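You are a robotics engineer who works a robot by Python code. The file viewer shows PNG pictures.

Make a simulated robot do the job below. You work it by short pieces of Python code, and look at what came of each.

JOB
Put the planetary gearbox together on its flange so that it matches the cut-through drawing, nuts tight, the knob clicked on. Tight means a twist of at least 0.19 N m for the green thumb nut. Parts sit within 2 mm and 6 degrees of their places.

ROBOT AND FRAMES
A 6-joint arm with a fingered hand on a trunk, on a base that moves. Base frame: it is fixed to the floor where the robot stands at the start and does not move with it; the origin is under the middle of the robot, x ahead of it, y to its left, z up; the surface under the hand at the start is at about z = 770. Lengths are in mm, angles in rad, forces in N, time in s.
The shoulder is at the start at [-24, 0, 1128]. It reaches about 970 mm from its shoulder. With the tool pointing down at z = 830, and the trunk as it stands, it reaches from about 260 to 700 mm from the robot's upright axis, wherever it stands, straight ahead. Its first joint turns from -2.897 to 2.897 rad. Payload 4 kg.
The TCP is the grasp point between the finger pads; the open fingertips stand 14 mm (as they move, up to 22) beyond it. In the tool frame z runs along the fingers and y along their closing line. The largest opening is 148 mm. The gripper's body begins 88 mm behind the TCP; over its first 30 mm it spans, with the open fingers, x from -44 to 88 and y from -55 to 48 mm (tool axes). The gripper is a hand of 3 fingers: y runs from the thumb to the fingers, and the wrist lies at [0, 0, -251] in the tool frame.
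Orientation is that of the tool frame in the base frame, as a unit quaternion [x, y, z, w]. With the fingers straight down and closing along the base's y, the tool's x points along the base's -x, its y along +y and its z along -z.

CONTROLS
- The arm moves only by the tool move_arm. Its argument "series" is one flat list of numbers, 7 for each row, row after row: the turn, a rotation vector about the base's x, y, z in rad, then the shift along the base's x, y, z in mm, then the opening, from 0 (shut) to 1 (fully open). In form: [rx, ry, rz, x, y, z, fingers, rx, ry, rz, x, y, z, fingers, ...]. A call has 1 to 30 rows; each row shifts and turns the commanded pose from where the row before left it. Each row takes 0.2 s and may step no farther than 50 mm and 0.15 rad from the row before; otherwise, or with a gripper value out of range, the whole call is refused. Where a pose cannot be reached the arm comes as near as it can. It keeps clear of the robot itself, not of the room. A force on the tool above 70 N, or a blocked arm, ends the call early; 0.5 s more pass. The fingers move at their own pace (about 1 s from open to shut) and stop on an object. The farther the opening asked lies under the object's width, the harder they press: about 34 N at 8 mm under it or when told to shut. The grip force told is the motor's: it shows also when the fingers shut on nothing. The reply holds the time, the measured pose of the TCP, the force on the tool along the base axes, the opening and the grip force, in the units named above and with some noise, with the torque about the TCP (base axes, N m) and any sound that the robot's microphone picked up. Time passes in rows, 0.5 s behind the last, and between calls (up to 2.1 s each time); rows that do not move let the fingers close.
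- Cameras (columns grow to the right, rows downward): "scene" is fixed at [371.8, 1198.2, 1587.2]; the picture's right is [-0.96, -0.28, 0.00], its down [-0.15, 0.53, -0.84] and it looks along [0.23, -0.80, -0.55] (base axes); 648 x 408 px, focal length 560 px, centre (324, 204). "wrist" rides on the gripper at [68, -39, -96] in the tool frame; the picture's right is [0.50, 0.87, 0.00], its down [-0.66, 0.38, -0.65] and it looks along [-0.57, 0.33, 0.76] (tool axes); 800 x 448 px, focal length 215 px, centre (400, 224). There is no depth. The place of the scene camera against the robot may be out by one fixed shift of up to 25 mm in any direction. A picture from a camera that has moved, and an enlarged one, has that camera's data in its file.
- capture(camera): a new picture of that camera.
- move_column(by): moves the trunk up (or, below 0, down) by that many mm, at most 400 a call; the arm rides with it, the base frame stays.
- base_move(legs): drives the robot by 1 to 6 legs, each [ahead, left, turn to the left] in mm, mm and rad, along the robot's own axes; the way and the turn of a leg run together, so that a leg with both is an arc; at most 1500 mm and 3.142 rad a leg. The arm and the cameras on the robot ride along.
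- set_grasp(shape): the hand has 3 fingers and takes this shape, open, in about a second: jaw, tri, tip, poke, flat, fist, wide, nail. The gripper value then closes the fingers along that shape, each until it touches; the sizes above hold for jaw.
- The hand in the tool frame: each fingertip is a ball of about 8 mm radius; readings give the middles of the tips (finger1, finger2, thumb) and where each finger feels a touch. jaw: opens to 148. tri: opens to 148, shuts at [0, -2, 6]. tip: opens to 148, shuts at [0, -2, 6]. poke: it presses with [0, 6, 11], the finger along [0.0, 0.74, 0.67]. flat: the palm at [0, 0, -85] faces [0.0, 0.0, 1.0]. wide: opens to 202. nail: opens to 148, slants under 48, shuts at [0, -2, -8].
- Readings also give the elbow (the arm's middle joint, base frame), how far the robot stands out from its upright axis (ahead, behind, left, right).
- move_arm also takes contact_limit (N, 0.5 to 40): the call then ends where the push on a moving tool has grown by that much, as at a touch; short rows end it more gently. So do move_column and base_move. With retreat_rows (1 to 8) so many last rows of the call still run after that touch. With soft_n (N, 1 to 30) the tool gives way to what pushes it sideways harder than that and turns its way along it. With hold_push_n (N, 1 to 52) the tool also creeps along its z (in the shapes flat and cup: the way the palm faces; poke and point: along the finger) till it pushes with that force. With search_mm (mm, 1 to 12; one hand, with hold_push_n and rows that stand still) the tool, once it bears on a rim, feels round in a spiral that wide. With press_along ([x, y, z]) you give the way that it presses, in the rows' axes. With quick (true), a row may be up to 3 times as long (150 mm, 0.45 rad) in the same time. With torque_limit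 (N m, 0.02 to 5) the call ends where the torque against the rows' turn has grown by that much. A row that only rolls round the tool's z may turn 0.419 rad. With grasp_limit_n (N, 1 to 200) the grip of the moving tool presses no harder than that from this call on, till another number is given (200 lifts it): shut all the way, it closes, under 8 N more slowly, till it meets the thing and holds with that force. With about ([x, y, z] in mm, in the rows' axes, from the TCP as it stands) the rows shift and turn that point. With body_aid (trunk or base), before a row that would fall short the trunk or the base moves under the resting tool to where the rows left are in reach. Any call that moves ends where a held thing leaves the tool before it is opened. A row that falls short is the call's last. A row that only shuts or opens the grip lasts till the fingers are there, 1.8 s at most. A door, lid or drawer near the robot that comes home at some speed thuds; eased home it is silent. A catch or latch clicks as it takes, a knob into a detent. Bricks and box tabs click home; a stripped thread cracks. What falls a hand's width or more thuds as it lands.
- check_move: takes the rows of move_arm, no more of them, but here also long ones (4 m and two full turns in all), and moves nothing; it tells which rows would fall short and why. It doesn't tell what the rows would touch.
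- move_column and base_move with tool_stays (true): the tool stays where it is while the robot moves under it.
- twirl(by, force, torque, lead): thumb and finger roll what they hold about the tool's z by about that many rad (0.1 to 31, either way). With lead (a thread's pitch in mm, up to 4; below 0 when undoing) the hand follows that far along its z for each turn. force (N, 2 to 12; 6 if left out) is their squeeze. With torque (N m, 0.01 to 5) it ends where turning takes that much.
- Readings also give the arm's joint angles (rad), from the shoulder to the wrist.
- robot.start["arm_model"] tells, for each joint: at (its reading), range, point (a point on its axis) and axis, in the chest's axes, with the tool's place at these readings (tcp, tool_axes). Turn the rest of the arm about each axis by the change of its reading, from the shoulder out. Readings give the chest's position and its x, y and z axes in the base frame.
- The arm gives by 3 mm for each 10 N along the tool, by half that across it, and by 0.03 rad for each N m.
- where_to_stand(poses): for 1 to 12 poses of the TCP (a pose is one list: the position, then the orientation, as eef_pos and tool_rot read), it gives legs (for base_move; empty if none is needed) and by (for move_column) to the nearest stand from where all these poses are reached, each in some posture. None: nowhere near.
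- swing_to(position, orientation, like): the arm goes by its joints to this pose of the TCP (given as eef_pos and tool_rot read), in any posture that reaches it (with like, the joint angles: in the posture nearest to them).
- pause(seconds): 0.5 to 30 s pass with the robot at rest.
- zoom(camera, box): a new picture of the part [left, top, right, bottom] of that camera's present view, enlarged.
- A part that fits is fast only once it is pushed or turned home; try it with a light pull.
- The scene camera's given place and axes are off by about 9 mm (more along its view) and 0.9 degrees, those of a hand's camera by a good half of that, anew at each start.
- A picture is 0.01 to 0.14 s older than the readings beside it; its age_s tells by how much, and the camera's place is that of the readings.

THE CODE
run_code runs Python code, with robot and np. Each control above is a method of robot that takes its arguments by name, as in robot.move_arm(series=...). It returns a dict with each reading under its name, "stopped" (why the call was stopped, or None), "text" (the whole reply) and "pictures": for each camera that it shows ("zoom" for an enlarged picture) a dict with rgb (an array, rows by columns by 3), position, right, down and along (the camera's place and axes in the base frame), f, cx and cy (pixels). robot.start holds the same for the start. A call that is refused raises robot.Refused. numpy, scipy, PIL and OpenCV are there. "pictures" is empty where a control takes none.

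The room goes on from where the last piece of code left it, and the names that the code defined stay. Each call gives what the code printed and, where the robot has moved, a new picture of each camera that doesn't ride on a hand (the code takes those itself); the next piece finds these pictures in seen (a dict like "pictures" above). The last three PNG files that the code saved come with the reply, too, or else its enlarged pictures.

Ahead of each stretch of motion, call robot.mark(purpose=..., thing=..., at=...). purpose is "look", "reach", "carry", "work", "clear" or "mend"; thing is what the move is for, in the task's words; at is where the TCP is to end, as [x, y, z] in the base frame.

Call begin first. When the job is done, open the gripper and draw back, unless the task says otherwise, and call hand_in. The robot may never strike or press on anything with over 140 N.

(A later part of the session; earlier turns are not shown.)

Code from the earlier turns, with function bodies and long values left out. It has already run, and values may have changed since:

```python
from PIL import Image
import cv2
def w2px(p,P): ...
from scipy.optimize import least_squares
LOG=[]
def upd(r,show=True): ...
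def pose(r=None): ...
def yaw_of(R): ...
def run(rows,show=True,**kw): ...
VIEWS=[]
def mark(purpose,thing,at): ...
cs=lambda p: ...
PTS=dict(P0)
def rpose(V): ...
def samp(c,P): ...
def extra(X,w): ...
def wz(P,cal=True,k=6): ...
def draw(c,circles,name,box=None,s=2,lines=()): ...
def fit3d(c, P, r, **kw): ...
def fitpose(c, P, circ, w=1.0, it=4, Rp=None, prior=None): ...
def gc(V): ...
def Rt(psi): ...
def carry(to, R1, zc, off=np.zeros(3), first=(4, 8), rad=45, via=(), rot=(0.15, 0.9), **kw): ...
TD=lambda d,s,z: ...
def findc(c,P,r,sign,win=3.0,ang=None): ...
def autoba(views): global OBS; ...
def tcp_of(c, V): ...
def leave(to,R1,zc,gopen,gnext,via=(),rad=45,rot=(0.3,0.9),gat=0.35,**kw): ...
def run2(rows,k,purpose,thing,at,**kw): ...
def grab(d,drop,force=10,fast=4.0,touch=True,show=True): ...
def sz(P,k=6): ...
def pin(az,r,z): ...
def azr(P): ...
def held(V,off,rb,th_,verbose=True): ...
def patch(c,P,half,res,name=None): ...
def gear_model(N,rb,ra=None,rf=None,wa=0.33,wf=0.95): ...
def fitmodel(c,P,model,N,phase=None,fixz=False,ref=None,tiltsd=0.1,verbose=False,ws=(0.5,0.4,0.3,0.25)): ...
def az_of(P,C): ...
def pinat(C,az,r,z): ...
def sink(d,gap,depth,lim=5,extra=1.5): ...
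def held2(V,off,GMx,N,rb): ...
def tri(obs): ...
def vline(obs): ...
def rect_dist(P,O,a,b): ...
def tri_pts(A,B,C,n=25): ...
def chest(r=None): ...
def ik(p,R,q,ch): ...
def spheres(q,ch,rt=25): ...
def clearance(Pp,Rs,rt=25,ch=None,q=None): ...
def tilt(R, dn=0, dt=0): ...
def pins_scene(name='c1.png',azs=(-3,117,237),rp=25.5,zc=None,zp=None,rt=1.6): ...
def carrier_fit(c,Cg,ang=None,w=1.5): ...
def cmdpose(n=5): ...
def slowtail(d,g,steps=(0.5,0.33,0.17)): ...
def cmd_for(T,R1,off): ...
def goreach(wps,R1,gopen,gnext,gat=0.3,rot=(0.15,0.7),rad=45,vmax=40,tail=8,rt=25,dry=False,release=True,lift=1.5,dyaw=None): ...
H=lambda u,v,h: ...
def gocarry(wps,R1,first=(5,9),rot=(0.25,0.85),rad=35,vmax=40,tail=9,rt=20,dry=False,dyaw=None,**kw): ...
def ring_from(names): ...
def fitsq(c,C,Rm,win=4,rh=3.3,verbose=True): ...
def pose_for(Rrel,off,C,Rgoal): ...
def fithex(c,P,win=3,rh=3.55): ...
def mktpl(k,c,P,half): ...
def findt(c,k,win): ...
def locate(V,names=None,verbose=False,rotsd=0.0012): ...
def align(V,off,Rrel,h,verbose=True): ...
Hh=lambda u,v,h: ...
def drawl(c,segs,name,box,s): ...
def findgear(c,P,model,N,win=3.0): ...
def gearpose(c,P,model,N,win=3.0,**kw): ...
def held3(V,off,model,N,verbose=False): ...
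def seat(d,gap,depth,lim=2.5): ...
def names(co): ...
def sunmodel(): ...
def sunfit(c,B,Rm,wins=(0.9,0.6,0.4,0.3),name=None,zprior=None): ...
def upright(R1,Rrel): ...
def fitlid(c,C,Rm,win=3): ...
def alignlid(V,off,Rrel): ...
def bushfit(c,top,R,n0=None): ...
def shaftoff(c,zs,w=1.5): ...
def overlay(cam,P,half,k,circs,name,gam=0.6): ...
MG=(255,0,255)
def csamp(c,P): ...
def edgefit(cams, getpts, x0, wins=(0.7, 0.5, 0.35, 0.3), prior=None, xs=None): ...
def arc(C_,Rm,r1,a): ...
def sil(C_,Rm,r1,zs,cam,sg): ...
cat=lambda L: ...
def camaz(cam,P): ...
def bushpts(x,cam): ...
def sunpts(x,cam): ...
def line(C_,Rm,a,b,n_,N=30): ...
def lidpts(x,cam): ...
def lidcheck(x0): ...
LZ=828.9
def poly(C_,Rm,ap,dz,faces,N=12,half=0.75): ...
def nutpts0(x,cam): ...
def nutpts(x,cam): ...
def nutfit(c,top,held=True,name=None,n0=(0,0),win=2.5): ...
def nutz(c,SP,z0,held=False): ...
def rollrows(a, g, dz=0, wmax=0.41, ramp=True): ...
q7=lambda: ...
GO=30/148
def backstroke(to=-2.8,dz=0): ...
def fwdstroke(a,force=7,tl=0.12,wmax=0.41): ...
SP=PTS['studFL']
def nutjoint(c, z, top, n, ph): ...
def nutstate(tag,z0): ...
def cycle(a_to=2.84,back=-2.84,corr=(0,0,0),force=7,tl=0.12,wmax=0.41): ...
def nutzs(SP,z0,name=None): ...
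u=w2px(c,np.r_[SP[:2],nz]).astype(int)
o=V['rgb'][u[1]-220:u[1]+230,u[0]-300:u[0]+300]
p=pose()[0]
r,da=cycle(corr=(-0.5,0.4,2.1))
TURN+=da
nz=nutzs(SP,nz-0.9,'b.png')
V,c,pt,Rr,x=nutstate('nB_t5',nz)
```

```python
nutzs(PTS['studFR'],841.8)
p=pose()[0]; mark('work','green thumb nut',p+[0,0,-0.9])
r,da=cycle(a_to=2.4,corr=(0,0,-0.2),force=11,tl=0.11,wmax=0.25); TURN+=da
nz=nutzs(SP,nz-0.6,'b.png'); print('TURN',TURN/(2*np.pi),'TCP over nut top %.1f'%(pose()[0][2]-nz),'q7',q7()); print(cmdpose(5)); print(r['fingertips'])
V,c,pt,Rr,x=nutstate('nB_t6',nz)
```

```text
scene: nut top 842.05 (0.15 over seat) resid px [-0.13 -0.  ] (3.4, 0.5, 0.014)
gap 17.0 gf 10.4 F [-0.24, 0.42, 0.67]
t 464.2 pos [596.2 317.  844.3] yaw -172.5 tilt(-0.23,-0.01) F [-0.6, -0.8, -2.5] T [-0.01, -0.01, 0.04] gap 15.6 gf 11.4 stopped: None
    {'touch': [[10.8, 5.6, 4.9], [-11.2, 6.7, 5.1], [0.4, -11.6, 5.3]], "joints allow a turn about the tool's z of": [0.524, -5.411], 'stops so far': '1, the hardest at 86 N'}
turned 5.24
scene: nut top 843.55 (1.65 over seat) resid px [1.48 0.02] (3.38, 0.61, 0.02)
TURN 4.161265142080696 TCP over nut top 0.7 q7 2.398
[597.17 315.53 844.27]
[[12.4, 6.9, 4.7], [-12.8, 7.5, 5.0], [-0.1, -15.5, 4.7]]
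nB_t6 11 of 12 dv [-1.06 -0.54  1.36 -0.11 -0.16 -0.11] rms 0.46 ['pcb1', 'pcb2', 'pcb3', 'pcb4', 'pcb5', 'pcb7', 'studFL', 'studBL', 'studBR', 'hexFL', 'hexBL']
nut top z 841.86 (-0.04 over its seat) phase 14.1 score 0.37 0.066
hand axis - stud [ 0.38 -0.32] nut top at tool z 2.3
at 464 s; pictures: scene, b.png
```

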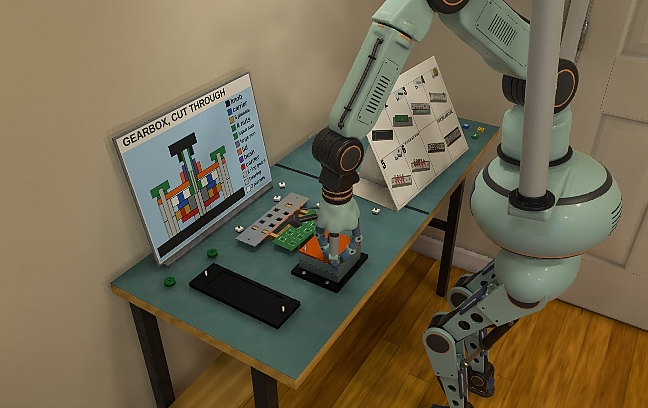

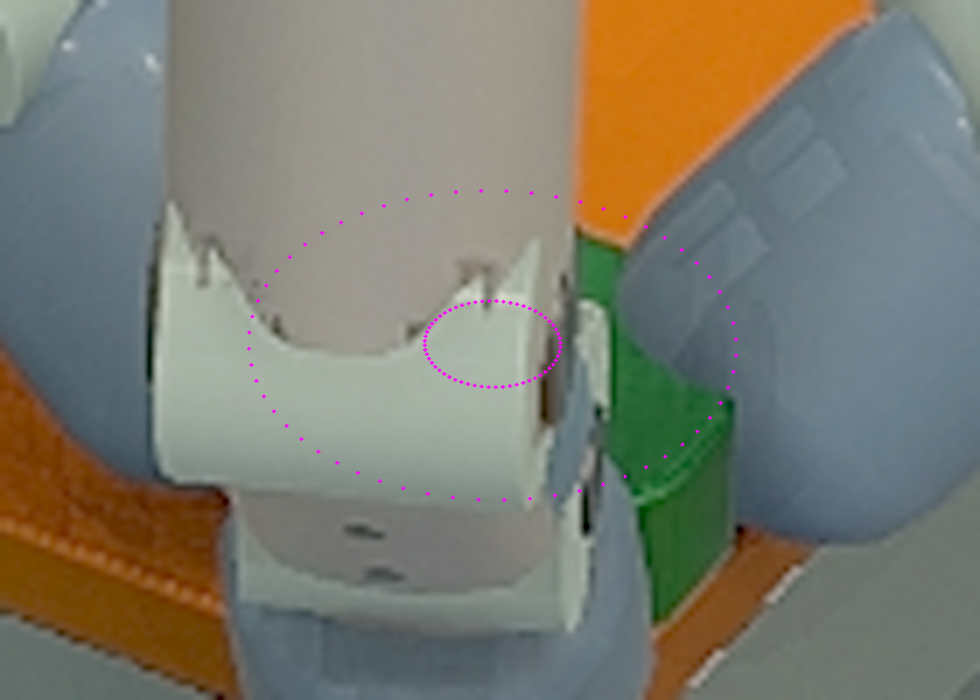

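```python
p=pose()[0]; mark('work','green thumb nut',p+[0,0,-0.4])
back=q7()-np.radians(156.6)
r=run([[0,0,0,0,0,0,GO]]+rollrows(back-q7(),GO,-0.3))
r=run([[0,0,0,0,0,0,0]],grasp_limit_n=12.5)
if r['grasp_force']<8: r=run([[0,0,0,0,0,0,0]])
print(r['fingertips']); a0=q7()
r=run(rollrows(2.1,0,-0.15,0.13),torque_limit=0.12); TURN+=q7()-a0; print('turned',q7()-a0,'q7',q7(),r['fingertips'])
V,c,pt,Rr,x=nutstate('nB_t7',841.8)
```

```text
t 467.6 pos [595.8 316.  845.5] yaw -16.3 tilt(0.15,0.21) F [-0.4, 0.5, -0.6] T [0.03, 0.0, 0.01] gap 31.3 gf 0.1 stopped: None
    {"joints allow a turn about the tool's z of": [3.316, -2.618], 'stops so far': '1, the hardest at 86 N'}
t 468.8 pos [595.9 316.1 845.2] yaw -16.3 tilt(0.15,0.21) F [-0.5, 1.2, -0.5] T [0.03, -0.01, 0.0] gap 21.2 gf 12.7 stopped: None
    {'mean force': [-0.14, 0.22, 0.15], 'touch': [[10.2, 5.8, 5.3], [-10.9, 6.3, 5.6], [-0.1, -10.9, 5.4]], "joints allow a turn about the tool's z of": [3.316, -2.618], 'stops so far': '1, the hardest at 86 N'}
[[15.2, 7.8, 4.8], [-16.1, 8.6, 5.5], [-0.4, -16.5, 4.6]]
t 471.4 pos [597.2 315.9 845.4] yaw -66.7 tilt(0.16,0.03) F [-1.3, 1.6, -0.3] T [0.03, 0.0, 0.11] gap 21.6 gf 12.4 stopped: stopped in row 9: the torque grew by the amount asked; the commanded pose is now the measured one
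    {'touch': [[10.8, 5.6, 5.9], [-11.0, 6.6, 5.8], [0.6, -12.1, 5.0]], "joints allow a turn about the tool's z of": [2.443, -3.491], 'stops so far': '1, the hardest at 86 N', 'stopped in row 9': 'the torque grew by the amount asked; the commanded pose is now the measured one'}
turned 0.8780000000000001 q7 0.562 [[16.4, 7.7, 6.8], [-14.9, 8.4, 4.7], [-0.4, -16.5, 4.6]]
nB_t7 6 of 6 dv [-0.71 -0.19 -0.6   0.74 -0.1   1.17] rms 0.27 ['pcb5', 'pcb7', 'studFL', 'studBL', 'studBR', 'hexBL']
nut top z 841.45 (-0.45 over its seat) phase 1.9 score 0.46 0.076
hand axis - stud [-0.02  0.4 ] nut top at tool z 3.0
at 471 s; pictures: scene, 3055_zoom.png, 3056_zoom.png, 3057_zoom.png
```

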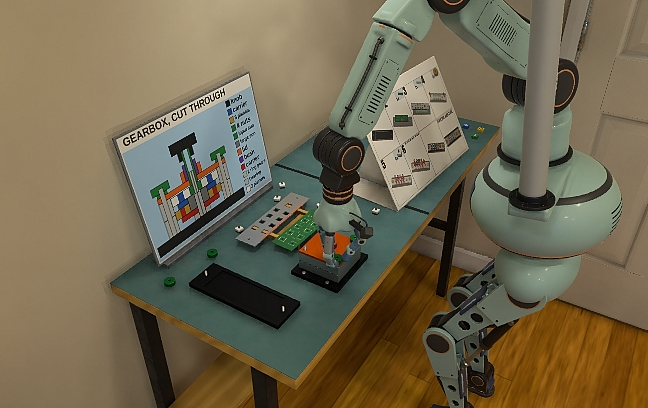

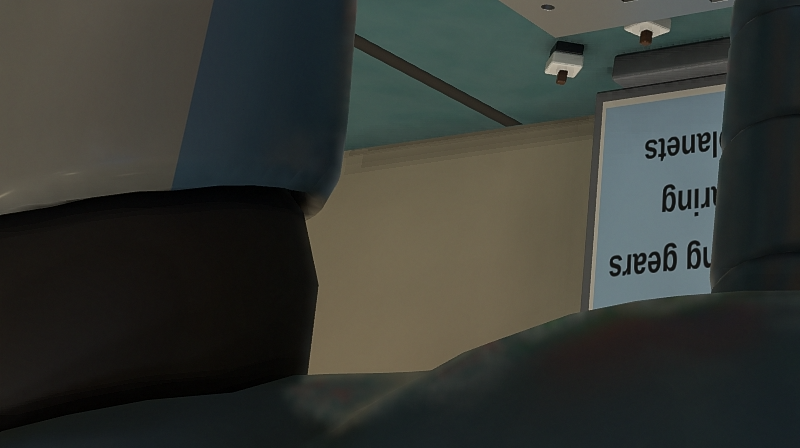

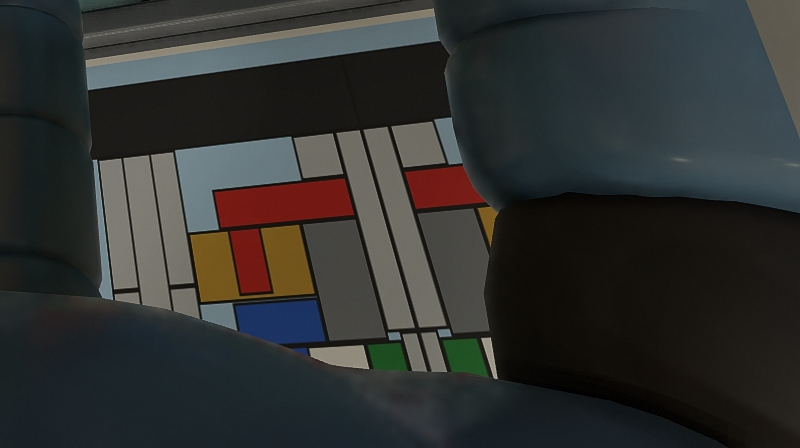

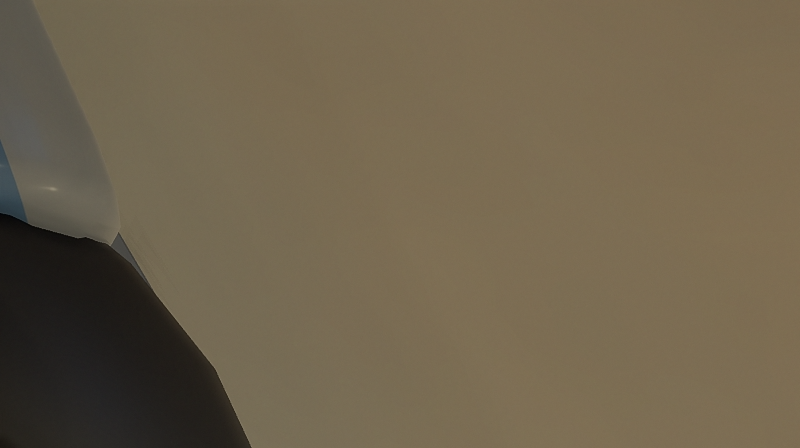

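```python
def torq(n=3):
    out=[robot.pause(seconds=0.5) for _ in range(n)]; upd(out[-1]); t_=[o['wrist_torque'][2] for o in out]; print('Tz',t_,'mean %.3f'%np.mean(t_)); return np.mean(t_)
a0=q7()
r=run([[0,0,-0.07,0,0,-0.3,0]]*3+[[0,0,-0.06,0,0,0,0]]*4,torque_limit=0.16); TURN+=q7()-a0; print('turned',q7()-a0,'q7',q7(),r['fingertips'])
V,c,pt,Rr,x=nutstate('nB_t8',841.6)
u=w2px(c,np.r_[SP[:2],842]).astype(int); o=V['rgb'][u[1]-220:u[1]+230,u[0]-300:u[0]+300]; Image.fromarray((255*(cv2.resize(o,None,fx=1.5,fy=1.5,interpolation=cv2.INTER_CUBIC)/255.)**0.6).astype(np.uint8)).save('a.png')
```

```text
t 474.1 pos [594.7 315.4 844.1] yaw -92.4 tilt(0.00,0.00) F [-3.3, 3.6, 0.5] T [0.05, -0.01, 0.16] gap 21.3 gf 11.8 stopped: None
    {'touch': [[10.6, 6.1, 6.3], [-11.2, 3.0, 5.0], [-0.5, -11.4, 5.3]], "joints allow a turn about the tool's z of": [1.92, -4.014], 'stops so far': '1, the hardest at 86 N'}
turned 0.44899999999999984 q7 1.011 [[16.8, 6.8, 6.6], [-17.4, 6.3, 5.2], [-0.8, -16.5, 5.2]]
nB_t8 9 of 9 dv [-1.05 -0.24  1.48  1.54  0.1  -0.29] rms 0.38 ['pcb1', 'pcb2', 'pcb3', 'pcb4', 'pcb5', 'pcb7', 'studFL', 'studBL', 'hexFL']
nut top z 841.52 (-0.38 over its seat) phase 11.5 score 0.44 0.082
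hand axis - stud [-0.92  0.46] nut top at tool z 2.3
at 474 s; pictures: scene, a.png
```

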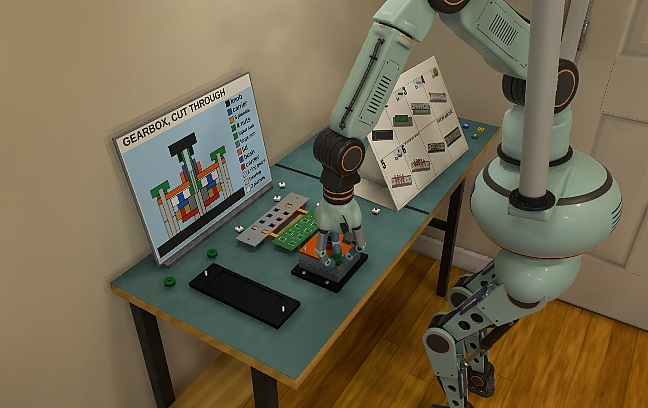

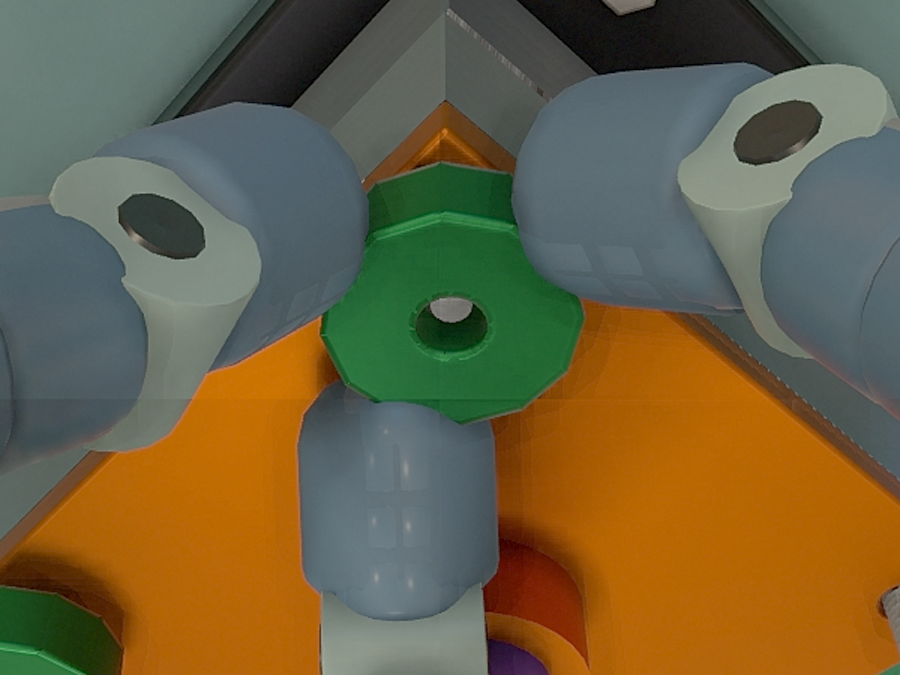

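```python
a0=q7()
r=run([[0,0,-0.06,0,0,-0.1,0]]*3+[[0,0,-0.06,0,0,0,0]]*3,torque_limit=0.14); TURN+=q7()-a0; print('turned',q7()-a0,'q7',q7(),r['fingertips'])
torq(2)
V,c,pt,Rr,x=nutstate('nB_t9',841.6)
def nutpic(name='a.png'):
    u=w2px(c,np.r_[SP[:2],842]).astype(int); o=V['rgb'][u[1]-220:u[1]+230,u[0]-300:u[0]+300]; Image.fromarray((255*(cv2.resize(o,None,fx=1.5,fy=1.5,interpolation=cv2.INTER_CUBIC)/255.)**0.6).astype(np.uint8)).save(name)
nutpic()
```

```text
t 475.8 pos [596.5 313.9 843. ] yaw -113.5 tilt(0.03,-0.25) F [0.5, -3.0, 0.6] T [-0.02, -0.01, 0.07] gap 20.0 gf 12.2 stopped: None
    {'touch': [[8.0, 9.2, 4.3], [-9.1, 5.9, 4.7], [1.0, -13.6, 4.6]], "joints allow a turn about the tool's z of": [1.571, -4.363], 'stops so far': '1, the hardest at 86 N'}
turned 0.3660000000000001 q7 1.377 [[10.3, 11.8, 4.2], [-11.6, 8.4, 3.5], [-0.8, -16.5, 5.2]]
t 476.8 pos [596.8 313.4 843.1] yaw -113.6 tilt(0.03,-0.25) F [2.2, -3.7, 0.3] T [0.03, 0.01, 0.0] gap 20.4 gf 12.6 stopped: None
    {'mean force': [1.68, -3.56, 0.29], 'touch': [[8.6, 7.5, 5.4], [-8.7, 4.6, 4.0], [1.3, -11.9, 5.8]], 'stops so far': '1, the hardest at 86 N'}
Tz [0.06, 0.0] mean 0.030
nB_t9 7 of 7 dv [ 1.36 -1.02  0.33  0.9  -0.11  0.19] rms 1.04 ['pcb4', 'pcb6', 'pcb7', 'panelL', 'studBR', 'hexFL', 'hexBL']
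nut top z 841.65 (-0.25 over its seat) phase 21.2 score 0.40 0.094
hand axis - stud [ 0.79 -1.91] nut top at tool z 1.6
at 477 s; pictures: scene, a.png
```

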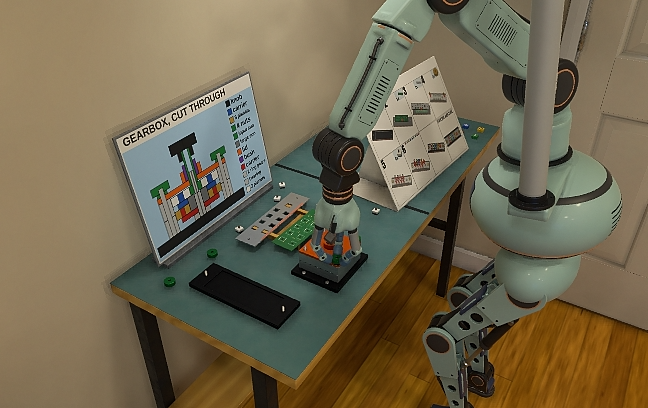

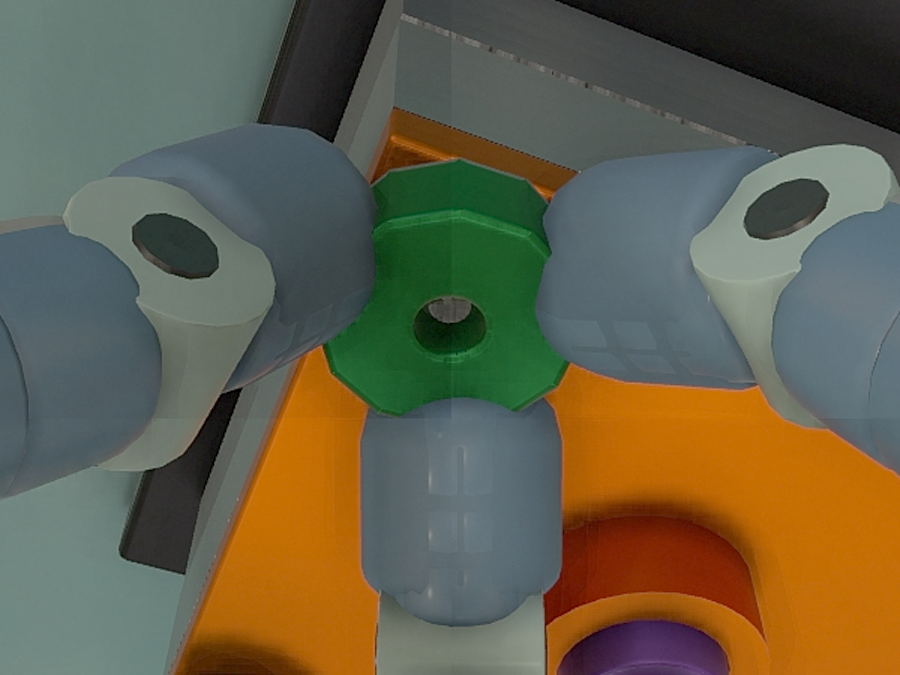

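```python
for L in LOG:
    if 335<L['time']<408 or L['time']>464:
        p_,R_=pose(L); print(L['time'],p_,'yaw %.1f'%np.degrees(yaw_of(R_)),'q7',L['joint angles'][6],'F',L['contact_force'],'Tz',L['wrist_torque'][2],'gap',L['finger_gap'],'gf',L['grasp_force'],(L['stopped'] or '')[:40],[k for k in L if 'sound' in k or 'heard' in k])
for V_ in VIEWS:
    if V_['tag'] in ('nA_t4','nA_t5','nA_t6','nA_t7','nA_t8','nA_t9','nA_t10','nA_t11','nA_done'):
        c_,g_=locate(V_); print(V_['tag'],V_['r']['time'],V_['r']['wrist_torque'][2],'yaw %.1f'%np.degrees(yaw_of(rpose(V_)[1])),end=' '); nutz(c_,PTS['studFR'],842)
```

```text
342.6 [575.9 238.5 847. ] yaw -61.1 q7 0.426 F [-1.0, -0.7, -0.4] Tz -0.01 gap 27.7 gf 0.1  []
345.0 [575.6 238.8 846.4] yaw 123.8 q7 -2.796 F [0.0, -0.1, 0.5] Tz 0.03 gap 27.7 gf 0.0  []
346.0 [575.7 238.6 845.9] yaw 123.7 q7 -2.793 F [0.8, -0.2, 0.1] Tz -0.01 gap 19.7 gf 6.9  []
349.5 [576.2 239.3 846.1] yaw 162.8 q7 2.787 F [0.1, -0.4, 0.7] Tz 0.04 gap 20.2 gf 4.9  []
353.7 [577.  239.8 846.6] yaw 123.0 q7 -2.784 F [0.6, -0.3, -0.1] Tz 0.02 gap 28.3 gf 0.0  []
355.0 [576.9 239.5 846.3] yaw 122.8 q7 -2.78 F [-0.7, -0.3, 0.5] Tz 0.0 gap 19.8 gf 4.8  []
358.5 [576.6 238.6 845.1] yaw 161.8 q7 2.808 F [-0.6, 0.6, -0.8] Tz 0.0 gap 20.0 gf 4.6  []
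362.7 [576.  239.8 844.2] yaw 123.5 q7 -2.78 F [0.2, 0.6, 0.0] Tz -0.02 gap 29.7 gf 0.1  []
363.6 [576.1 239.5 844.1] yaw 123.1 q7 -2.777 F [0.1, -1.1, 0.2] Tz 0.0 gap 20.1 gf 5.4  []
367.0 [575.  239.  842.6] yaw 162.3 q7 2.801 F [-0.4, -0.7, 0.8] Tz 0.02 gap 18.8 gf 5.8  []
368.0 [575.1 238.9 842.6] yaw 162.5 q7 2.798 F [-0.4, 0.6, 0.8] Tz -0.01 gap 28.3 gf 0.1  []
371.6 [575.5 239.9 844.1] yaw 123.4 q7 -2.789 F [-1.2, 0.0, -0.3] Tz 0.01 gap 28.7 gf 0.0  []
372.4 [575.6 240.  843.9] yaw 123.2 q7 -2.786 F [-0.2, 0.2, -0.6] Tz 0.03 gap 19.1 gf 9.4  []
377.6 [577.4 240.  845.4] yaw -162.2 q7 2.171 F [1.3, -0.6, -0.1] Tz 0.13 gap 17.2 gf 8.9 stopped in row 22: the torque grew by th []
381.4 [576.  240.4 851. ] yaw 163.4 q7 2.766 F [-1.1, 0.3, 16.3] Tz 0.16 gap 16.1 gf 15.7  []
381.9 [576.2 240.7 850.9] yaw 163.3 q7 2.779 F [-0.1, 0.0, 16.1] Tz 0.17 gap 16.1 gf 15.4  []
384.0 [578.1 240.7 851.5] yaw 163.3 q7 2.777 F [-0.7, 0.9, 0.8] Tz -0.01 gap 31.4 gf 0.0  []
385.9 [576.4 240.1 845.4] yaw -60.3 q7 0.417 F [0.4, 0.1, 1.2] Tz 0.01 gap 29.6 gf 0.0  []
386.9 [577.  239.5 843.1] yaw -70.5 q7 0.599 F [0.6, -1.0, 2.7] Tz 0.0 gap 30.6 gf 0.0  []
396.5 [566.5 245.3 844.1] yaw -156.3 q7 2.128 F [0.9, 1.6, 0.2] Tz 0.02 gap 22.3 gf 0.0  []
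397.8 [575.3 239.3 845.3] yaw -156.3 q7 2.094 F [0.4, 1.4, 0.2] Tz 0.02 gap 35.1 gf 0.0  []
398.9 [575.2 239.  845.5] yaw -93.5 q7 1.025 F [0.2, -0.5, -0.3] Tz 0.03 gap 34.6 gf 0.1  []
399.7 [575.7 239.4 844.8] yaw -104.7 q7 1.22 F [-0.1, -0.1, 1.8] Tz -0.03 gap 34.8 gf 0.0  []
401.5 [574.2 238.7 842.5] yaw -104.6 q7 1.216 F [-1.2, -1.3, 0.4] Tz 0.03 gap 14.0 gf 10.1  []
403.3 [576.1 239.3 844.2] yaw -136.6 q7 1.752 F [0.0, 2.3, -0.7] Tz 0.16 gap 12.6 gf 11.2  []
405.0 [575.6 238.8 844.4] yaw -153.5 q7 2.047 F [-0.2, 4.7, -0.8] Tz 0.23 gap 13.9 gf 12.9  []
405.5 [574.3 239.4 844.4] yaw -153.5 q7 2.047 F [0.3, 4.6, -0.2] Tz 0.28 gap 14.2 gf 13.1  []
406.0 [574.1 239.2 844.3] yaw -153.5 q7 2.047 F [-1.1, 4.3, 0.3] Tz 0.31 gap 14.4 gf 13.3  []
407.6 [574.1 239.2 844.3] yaw -153.5 q7 2.049 F [-0.1, 0.0, -0.7] Tz 0.05 gap 35.6 gf 0.0  []
464.2 [596.2 317.  844.3] yaw -172.5 q7 2.398 F [-0.6, -0.8, -2.5] Tz 0.04 gap 15.6 gf 11.4  []
467.6 [595.8 316.  845.5] yaw -16.3 q7 -0.318 F [-0.4, 0.5, -0.6] Tz 0.01 gap 31.3 gf 0.1  []
468.8 [595.9 316.1 845.2] yaw -16.3 q7 -0.316 F [-0.5, 1.2, -0.5] Tz 0.0 gap 21.2 gf 12.7  []
471.4 [597.2 315.9 845.4] yaw -66.7 q7 0.562 F [-1.3, 1.6, -0.3] Tz 0.11 gap 21.6 gf 12.4 stopped in row 9: the torque grew by the []
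474.1 [594.7 315.4 844.1] yaw -92.4 q7 1.011 F [-3.3, 3.6, 0.5] Tz 0.16 gap 21.3 gf 11.8  []
475.8 [596.5 313.9 843. ] yaw -113.5 q7 1.377 F [0.5, -3.0, 0.6] Tz 0.07 gap 20.0 gf 12.2  []
476.8 [596.8 313.4 843.1] yaw -113.6 q7 1.379 F [2.2, -3.7, 0.3] Tz 0.0 gap 20.4 gf 12.6  []
nA_t4 377.6 0.13 yaw -162.3 nut top z 841.83 (-0.07 over its seat) phase 7.8 score 0.35 0.061
nA_t5 381.9 0.17 yaw 163.3 nut top z 841.67 (-0.23 over its seat) phase 4.4 score 0.27 0.091
nA_t6 385.9 0.01 yaw -60.3 nut top z 841.82 (-0.08 over its seat) phase 19.4 score 0.49 0.054
nA_t7 396.5 0.02 yaw -156.5 nut top z 841.69 (-0.21 over its seat) phase 15.0 score 0.37 0.078
nA_t8 398.9 0.03 yaw -93.6 nut top z 841.76 (-0.14 over its seat) phase 19.9 score 0.50 0.063
nA_t9 401.5 0.03 yaw -104.6 nut top z 841.18 (-0.72 over its seat) phase 18.7 score 0.34 0.094
nA_t10 403.3 0.16 yaw -136.7 nut top z 841.71 (-0.19 over its seat) phase 18.8 score 0.33 0.062
nA_t11 406.0 0.31 yaw -153.6 nut top z 841.62 (-0.28 over its seat) phase 15.1 score 0.36 0.075
nA_done 407.6 0.05 yaw -153.6 nut top z 841.88 (-0.02 over its seat) phase 13.4 score 0.50 0.092
at 477 s; pictures: none, as the robot has not moved
```

```python
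a0=q7()
r=run([[0,0,-0.06,-0.15,0.4,0.15,0]]*3+[[0,0,-0.06,0,0,0,0]]*4,torque_limit=0.25); TURN+=q7()-a0; print('turned',q7()-a0,'q7',q7(),r['fingertips'])
V,c,pt,Rr,x=nutstate('nB_t10',841.6); nutpic()
```

```text
t 478.5 pos [597.1 315.5 841.9] yaw -137.3 tilt(-0.11,-0.04) F [1.9, -1.4, -0.3] T [-0.04, -0.03, 0.02] gap 20.4 gf 12.4 stopped: None
    {'touch': [[11.8, 2.9, 5.5], [-9.1, 6.9, 5.1], [-0.4, -13.1, 4.9]], "joints allow a turn about the tool's z of": [1.222, -4.712], 'stops so far': '1, the hardest at 86 N'}
turned 0.4059999999999999 q7 1.785 [[15.0, 3.5, 5.0], [-11.9, 9.0, 5.2], [-0.8, -16.5, 5.2]]
nB_t10 6 of 6 dv [ 0.72 -0.81  1.65  0.63  0.17  0.21] rms 0.31 ['pcb1', 'pcb2', 'pcb3', 'panelL', 'hexFL', 'hexBL']
nut top z 842.02 (0.12 over its seat) phase 19.5 score 0.39 0.06
hand axis - stud [ 0.5  -0.79] nut top at tool z 1.7
at 479 s; pictures: scene, a.png
```

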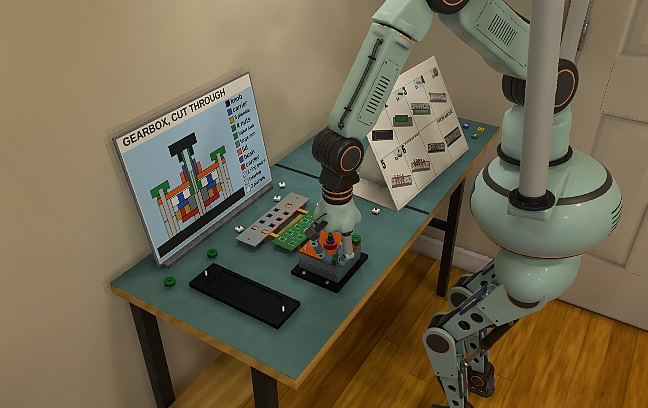

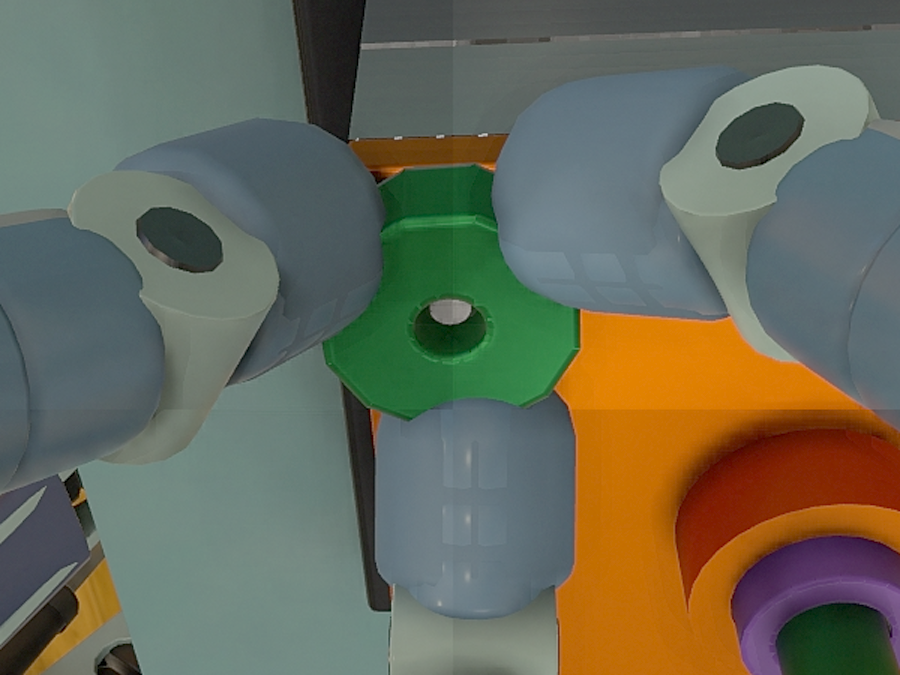

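```python
print(TURN/(2*np.pi), 'expected if all followed', 842.43-(TURN/(2*np.pi)-3.3263))
for i in range(3): nutzs(SP,841.5,'a.png')
for i in range(2): nutzs(PTS['studFR'],841.5,'b.png')
print(cmdpose(5))
```

```text
4.495331367630584 expected if all followed 841.2609686323693
scene: nut top 841.49 (-0.41 over seat) resid px [0.3 0. ] (3.13, 0.55, 0.031)
scene: nut top 841.50 (-0.40 over seat) resid px [0.36 0.01] (3.11, 0.53, 0.031)
scene: nut top 841.50 (-0.40 over seat) resid px [0.42 0.01] (3.11, 0.53, 0.032)
scene: nut top 841.74 (-0.16 over seat) resid px [-0.2  -0.01] (3.3, 0.6, 0.038)
scene: nut top 841.73 (-0.17 over seat) resid px [-0.21 -0.01] (3.29, 0.58, 0.038)
[597.22 316.9  843.6 ]
at 479 s; pictures: scene, a.png, b.png
```

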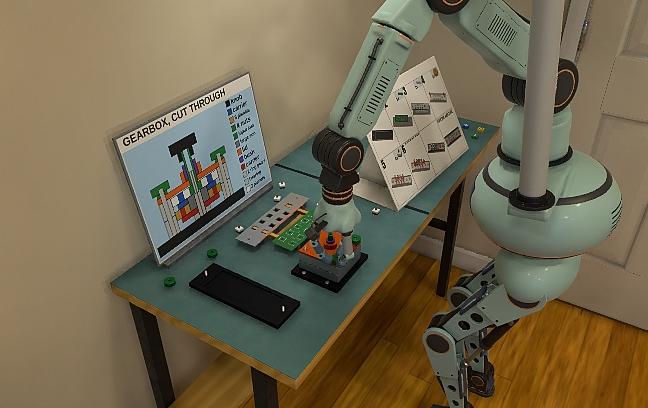

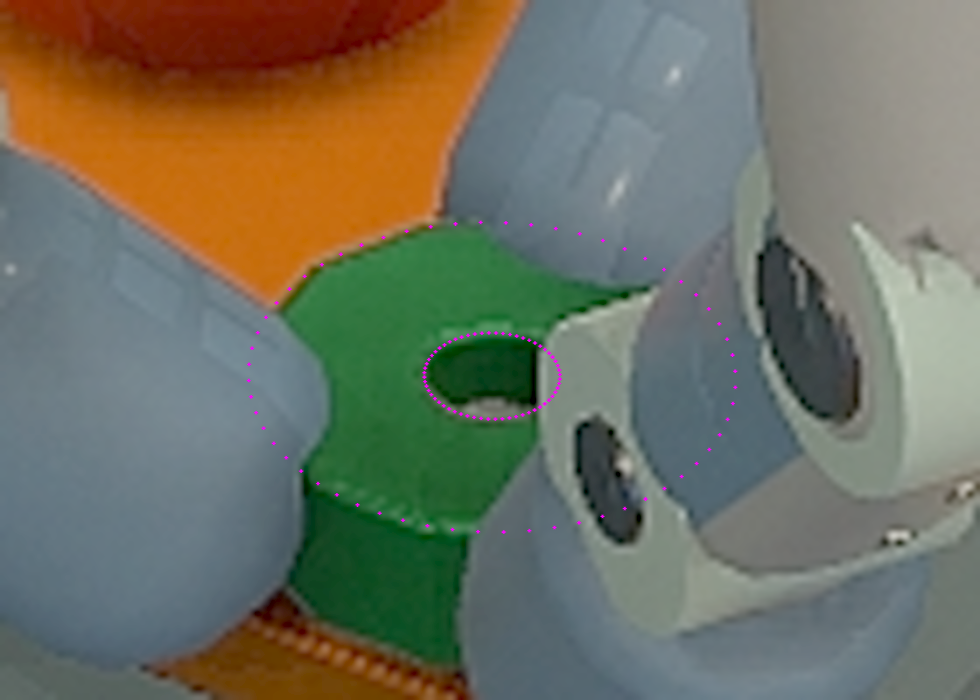

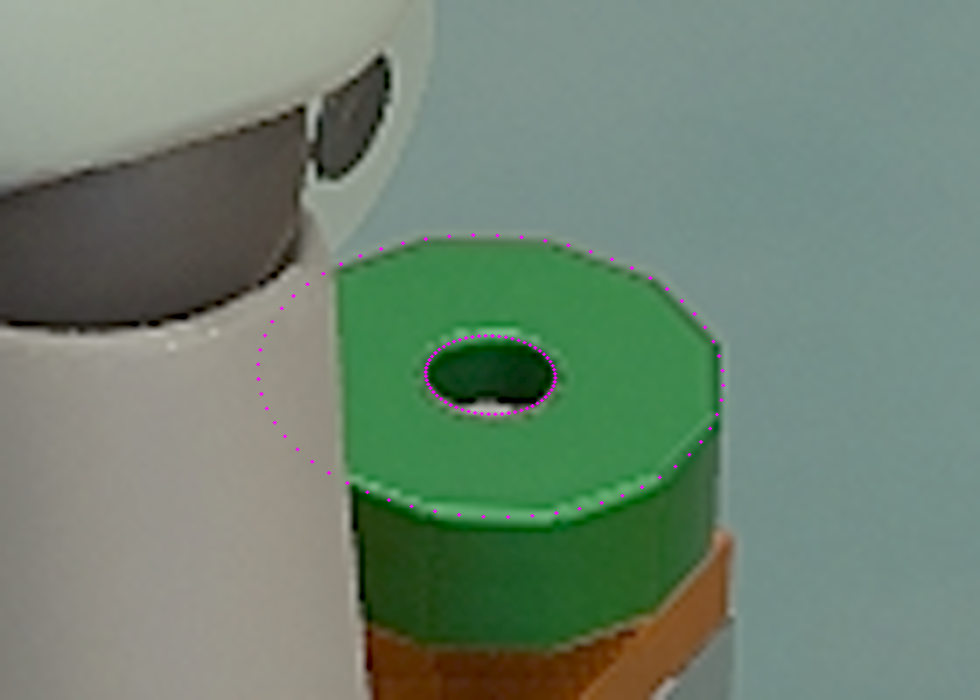

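```python
a0=q7()
r=run([[0,0,-0.06,0,0,0,0]]*7,torque_limit=0.25); TURN+=q7()-a0; print('turned',q7()-a0,'q7',q7(),r['fingertips'])
V,c,pt,Rr,x=nutstate('nB_t11',841.6); nutpic()
```

```text
t 480.8 pos [596.5 318.5 843.5] yaw -161.2 tilt(0.09,0.13) F [-2.1, 5.0, 0.1] T [0.03, 0.01, 0.06] gap 18.8 gf 12.8 stopped: None
    {'touch': [[11.7, 3.6, 3.8], [-11.4, 2.6, 4.9], [0.4, -10.1, 3.5]], "joints allow a turn about the tool's z of": [0.698, -5.236], 'stops so far': '1, the hardest at 86 N'}
turned 0.42599999999999993 q7 2.211 [[14.1, 2.5, 3.9], [-15.3, 2.4, 5.7], [-0.1, -12.4, 2.7]]
nB_t11 10 of 11 dv [ 0.2  -1.53  1.1   0.31 -0.86 -0.25] rms 0.47 ['pcb1', 'pcb2', 'pcb3', 'pcb4', 'pcb5', 'pcb7', 'panelR', 'studBL', 'hexFL', 'hexBL']
nut top z 841.70 (-0.20 over its seat) phase 14.5 score 0.32 0.045
hand axis - stud [-0.57  2.16] nut top at tool z 1.4
at 481 s; pictures: scene, a.png
```

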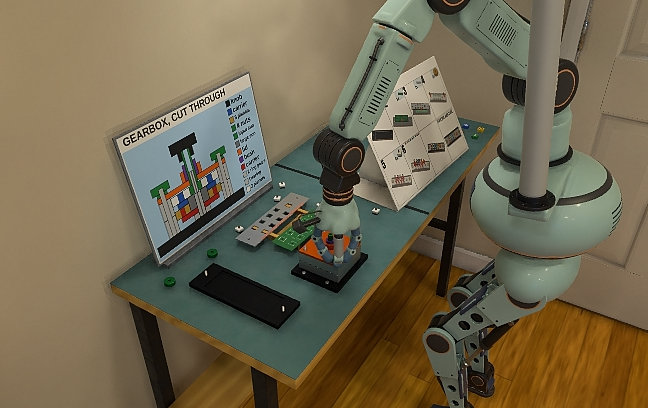

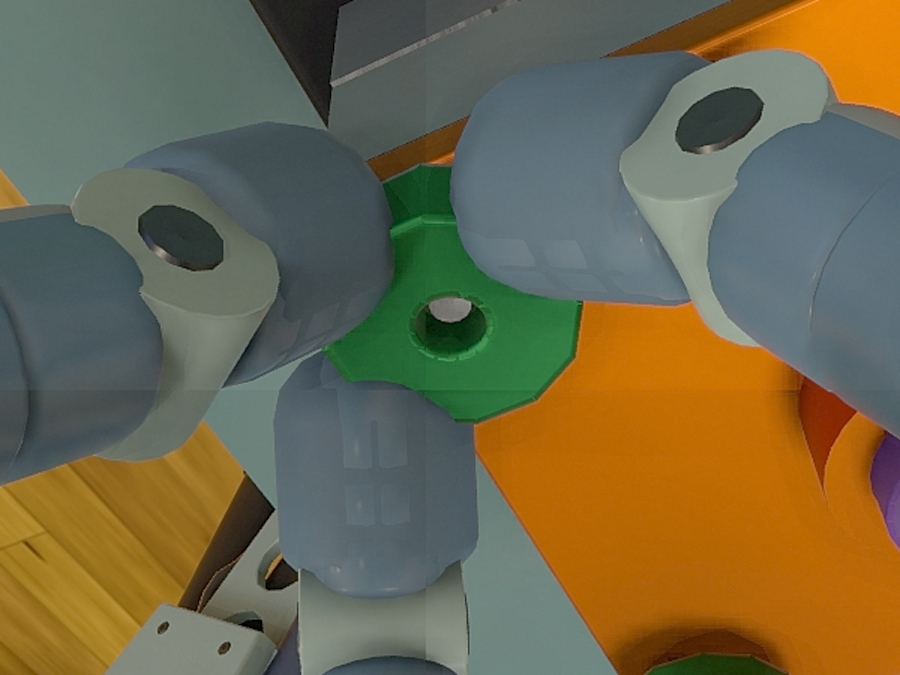

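```python
keys=set()
for L in LOG: keys|=set(L)
print([k for k in keys if not k.startswith('stopped in')])
for L in LOG:
    for k in L:
        if 'sound' in k.lower() or 'heard' in k.lower() or 'micro' in k.lower(): print(L['time'],k,L[k])
for i in range(2): nutzs(SP,841.5,'a.png')
print(cmdpose(5))
for L in LOG:
    if 'twirl' in L['text'] or 'rolled' in L['text']: print(L['text'][:900]); print('--')
```

```text
['stands out', 'fingertips', 'trunk travel left (down, up)', 'mean force', 'contact_force', 'joint angles', 'wrist_torque', 'shape', 'chest axes', 'text', 'stopped', 'time', 'finger_gap', 'chest position', 'stops so far', 'elbow', "joints allow a turn about the tool's z of", 'robot x, y, heading', 'grasp_force', 'tool_rot', 'fingers rolled', 'touch', 'eef_pos', 'strokes']
scene: nut top 840.56 (-1.34 over seat) resid px [8.09 0.12] (3.21, 0.57, 0.022)
scene: nut top 840.66 (-1.24 over seat) resid px [7.79 0.11] (3.35, 0.55, 0.022)
[597.07 316.56 843.56]
time: 342.6
eef_pos: [575.9, 238.5, 847.0]
tool_rot: [0.508, 0.861, -0.003, 0.0]
contact_force: [-1.0, -0.7, -0.4]
mean force: [0.22, 0.08, -0.33]
wrist_torque: [0.01, 0.0, -0.01]
finger_gap: 27.7
grasp_force: 0.1
shape: tip
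fingertips: [[19.7, 10.8, 5.6], [-18.5, 10.8, 5.9], [0.3, -21.4, 5.9]]
joint angles: [-0.979, 0.607, 0.0, 2.03, -0.251, 0.449, 0.426]
elbow: [459.6, 99.8, 1390.7]
trunk travel left (down, up): [-278.0, 39.0]
robot x, y, heading: [263.5, -57.6, -0.275]
stands out: [285.0, 276.0, 432.0, 260.0]
chest position: [212.0, -40.0, 1132.1]
chest axes: [[0.9548, -0.2677, -0.1294], [0.2699, 0.9629, 0.0], [0.1246, -0.0349, 0.9916]]
stops so far: 1, the hardest at 86 N
fingers rolled: 6.301
strokes: 4
--
time: 396.5
eef_pos: [566.5, 245.3, 844.1]
tool_rot: [0.979, 0.205, -0.003, 0.003]
contact_force: [0.9, 1.6, 0.2]
mean force: [0.8, 1.46, -0.28]
wrist_torque: [0.02, 0.02, 0.02]
finger_gap: 22.3
grasp_force: 0.0
shape: tip
fingertips: [[21.6, 2.8, 4.0], [-15.2, 8.1, 4.2], [0.0, -9.8, 2.3]]
touch: [[17.8, 5.2, 5.0], -, -]
joint angles: [-1.005, 0.613, 0.0, 2.039, -0.264, 0.443, 2.128]
elbow: [458.6, 103.9, 1390.8]
trunk travel left (down, up): [-277.0, 39.0]
robot x, y, heading: [263.5, -57.6, -0.275]
stands out: [274.0, 276.0, 476.0, 260.0]
chest position: [212.0, -39.8, 1132.1]
chest axes: [[0.9548, -0.2677, -0.1294], [0.2699, 0.9629, -0.0002], [0.1246, -0.0348, 0.9916]]
stops so far: 1, the hardest at 86 N
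fingers rolled: 1.501
strokes: 2
--
at 481 s; pictures: scene, a.png
```

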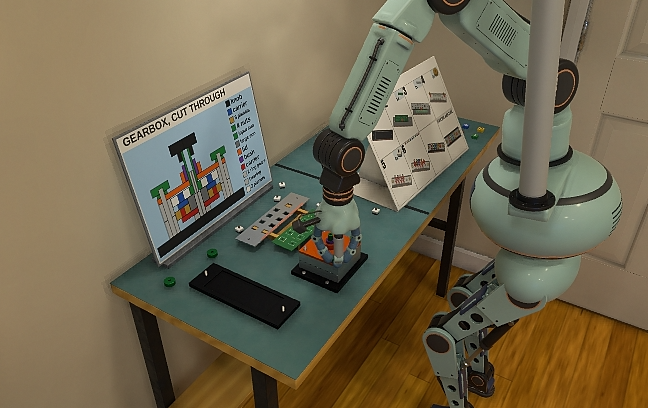

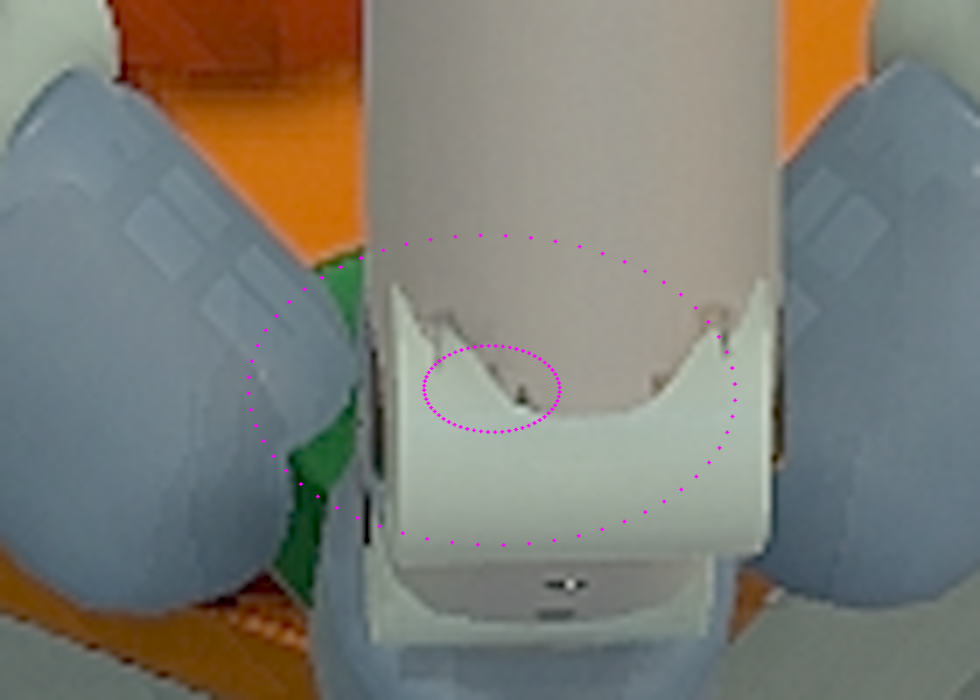

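```python
p=pose()[0]; mark('mend','green thumb nut',[596.5,315.3,844.8])
r=run([[0,0,0,0,0,0,GO]])
a=np.radians(-75.5)-yaw_of(pose()[1])
r=run([[0,0,0.12,-0.6,-1.2,1.2,GO]]+rollrows(-(a-0.12),GO,0))
for i in range(2): nutzs(SP,841.5,'b.png')
V,c,pt,Rr,x=nutstate('nB_t12',841.6); nutpic(); print(cmdpose(5), 'rel phase %.1f'%((np.degrees(x[1])-camaz(c,SP)+15)%30-15))
```

```text
t 483.3 pos [595.4 319.7 844.5] yaw -161.2 tilt(0.13,-0.09) F [0.7, 0.5, 1.2] T [-0.03, 0.01, 0.02] gap 30.5 gf 0.0 stopped: None
    {'mean force': [-0.33, 0.53, 0.63], "joints allow a turn about the tool's z of": [0.698, -5.236], 'stops so far': '1, the hardest at 86 N'}
t 485.0 pos [597.4 317.  844.5] yaw -75.6 tilt(-0.09,0.07) F [-0.4, -0.1, -0.2] T [0.03, 0.0, -0.02] gap 30.2 gf 0.1 stopped: None
    {"joints allow a turn about the tool's z of": [2.269, -3.665], 'stops so far': '1, the hardest at 86 N'}
scene: nut top 841.76 (-0.14 over seat) resid px [-0.35 -0.01] (3.27, 0.62, 0.038)
scene: nut top 841.76 (-0.14 over seat) resid px [-0.35 -0.01] (3.27, 0.61, 0.038)
nB_t12 5 of 5 dv [-1.47 -0.42  0.46  1.25  1.71  0.24] rms 0.32 ['pcb1', 'pcb7', 'studFL', 'studBL', 'studBR']
nut top z 841.72 (-0.18 over its seat) phase 15.8 score 0.50 0.062
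hand axis - stud [-0.63  0.85] nut top at tool z 2.5
[596.47 315.9  844.5 ] rel phase 1.3
at 485 s; pictures: scene, b.png, a.png
```

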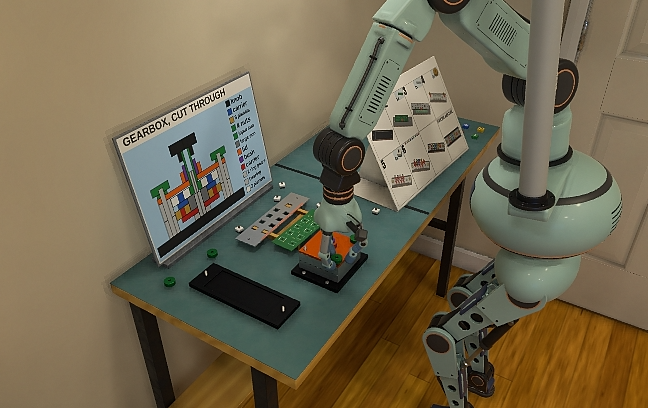

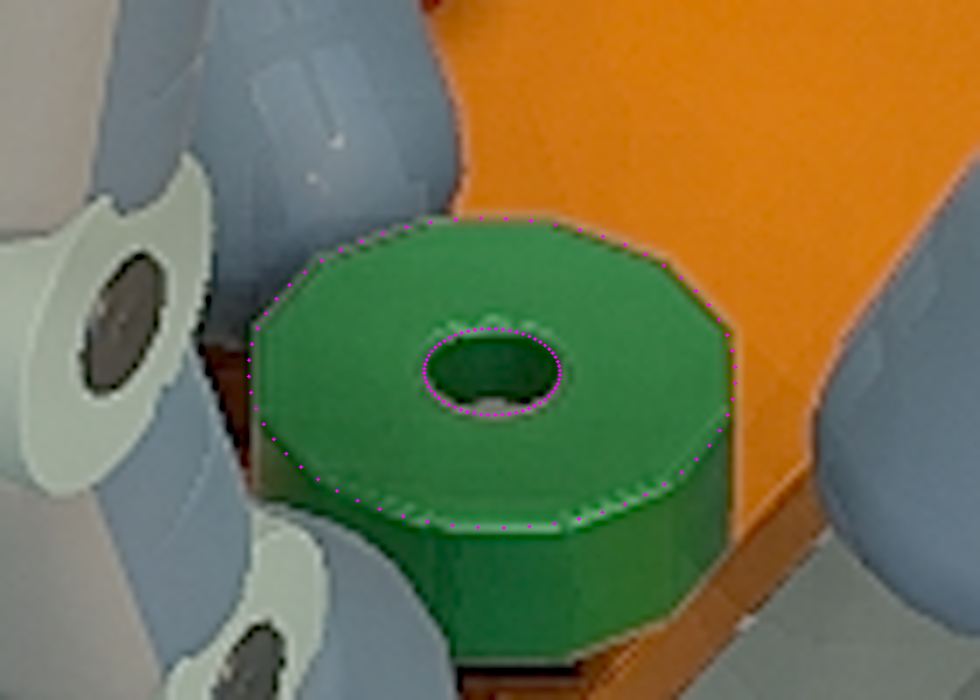

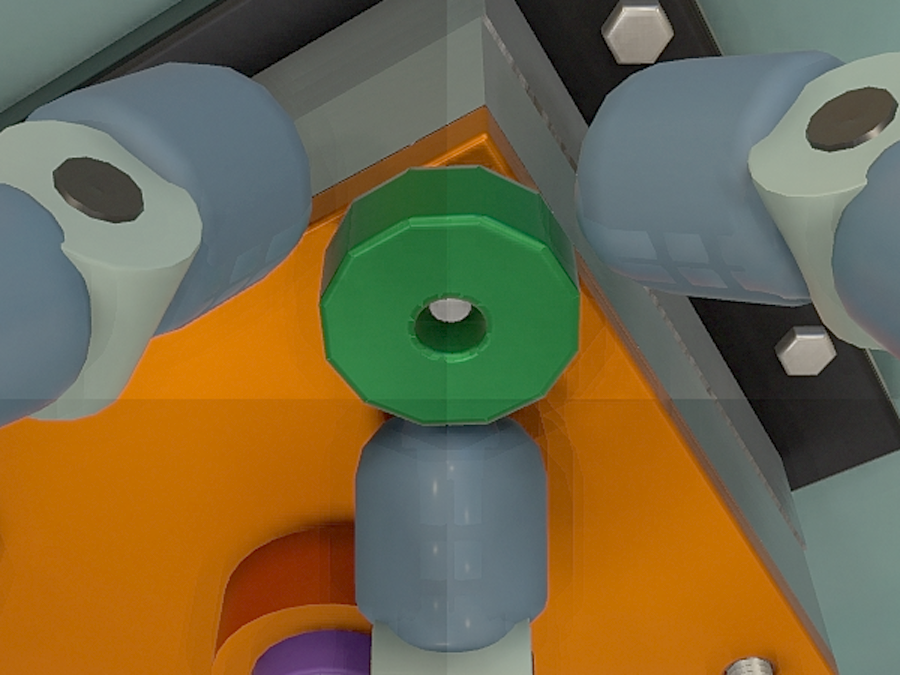

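```python
mark('work','green thumb nut',pose()[0])
r=run([[0,0,0,0,0,0,0]],grasp_limit_n=14); print(r['fingertips'])
if r['grasp_force']<9: r=run([[0,0,0,0,0,0,0]]); print(r['fingertips'])
V,c,pt,Rr,x=nutstate('nB_t13',841.6); nutpic('b.png')
if r['finger_gap']>18.5:
    a0=q7(); r=run([[0,0,-0.07,0,0,0.1,0]]*4,torque_limit=0.26); print('turned',q7()-a0,r['fingertips'])
    V,c,pt,Rr,x=nutstate('nB_t14',841.6); nutpic()
```

```text
t 486.1 pos [597.2 316.9 844.5] yaw -75.8 tilt(0.00,0.00) F [0.6, -0.5, -0.3] T [0.03, -0.01, -0.03] gap 13.8 gf 14.0 stopped: None
    {'mean force': [0.02, -0.15, 0.49], 'touch': [[10.4, 5.2, 4.9], [-11.7, 6.6, 6.0], [-0.3, -10.5, 4.9]], "joints allow a turn about the tool's z of": [2.269, -3.665], 'stops so far': '1, the hardest at 86 N'}
[[12.8, 6.7, 5.0], [-13.1, 8.1, 5.9], [0.4, -12.9, 4.8]]
nB_t13 5 of 5 dv [-0.62  0.85  0.26  1.52  0.08 -1.04] rms 0.50 ['pcb1', 'studFL', 'studBL', 'studBR', 'hexFL']
nut top z 841.59 (-0.31 over its seat) phase 15.6 score 0.36 0.051
hand axis - stud [-0.65  0.57] nut top at tool z 2.4
at 486 s; pictures: scene, b.png
```

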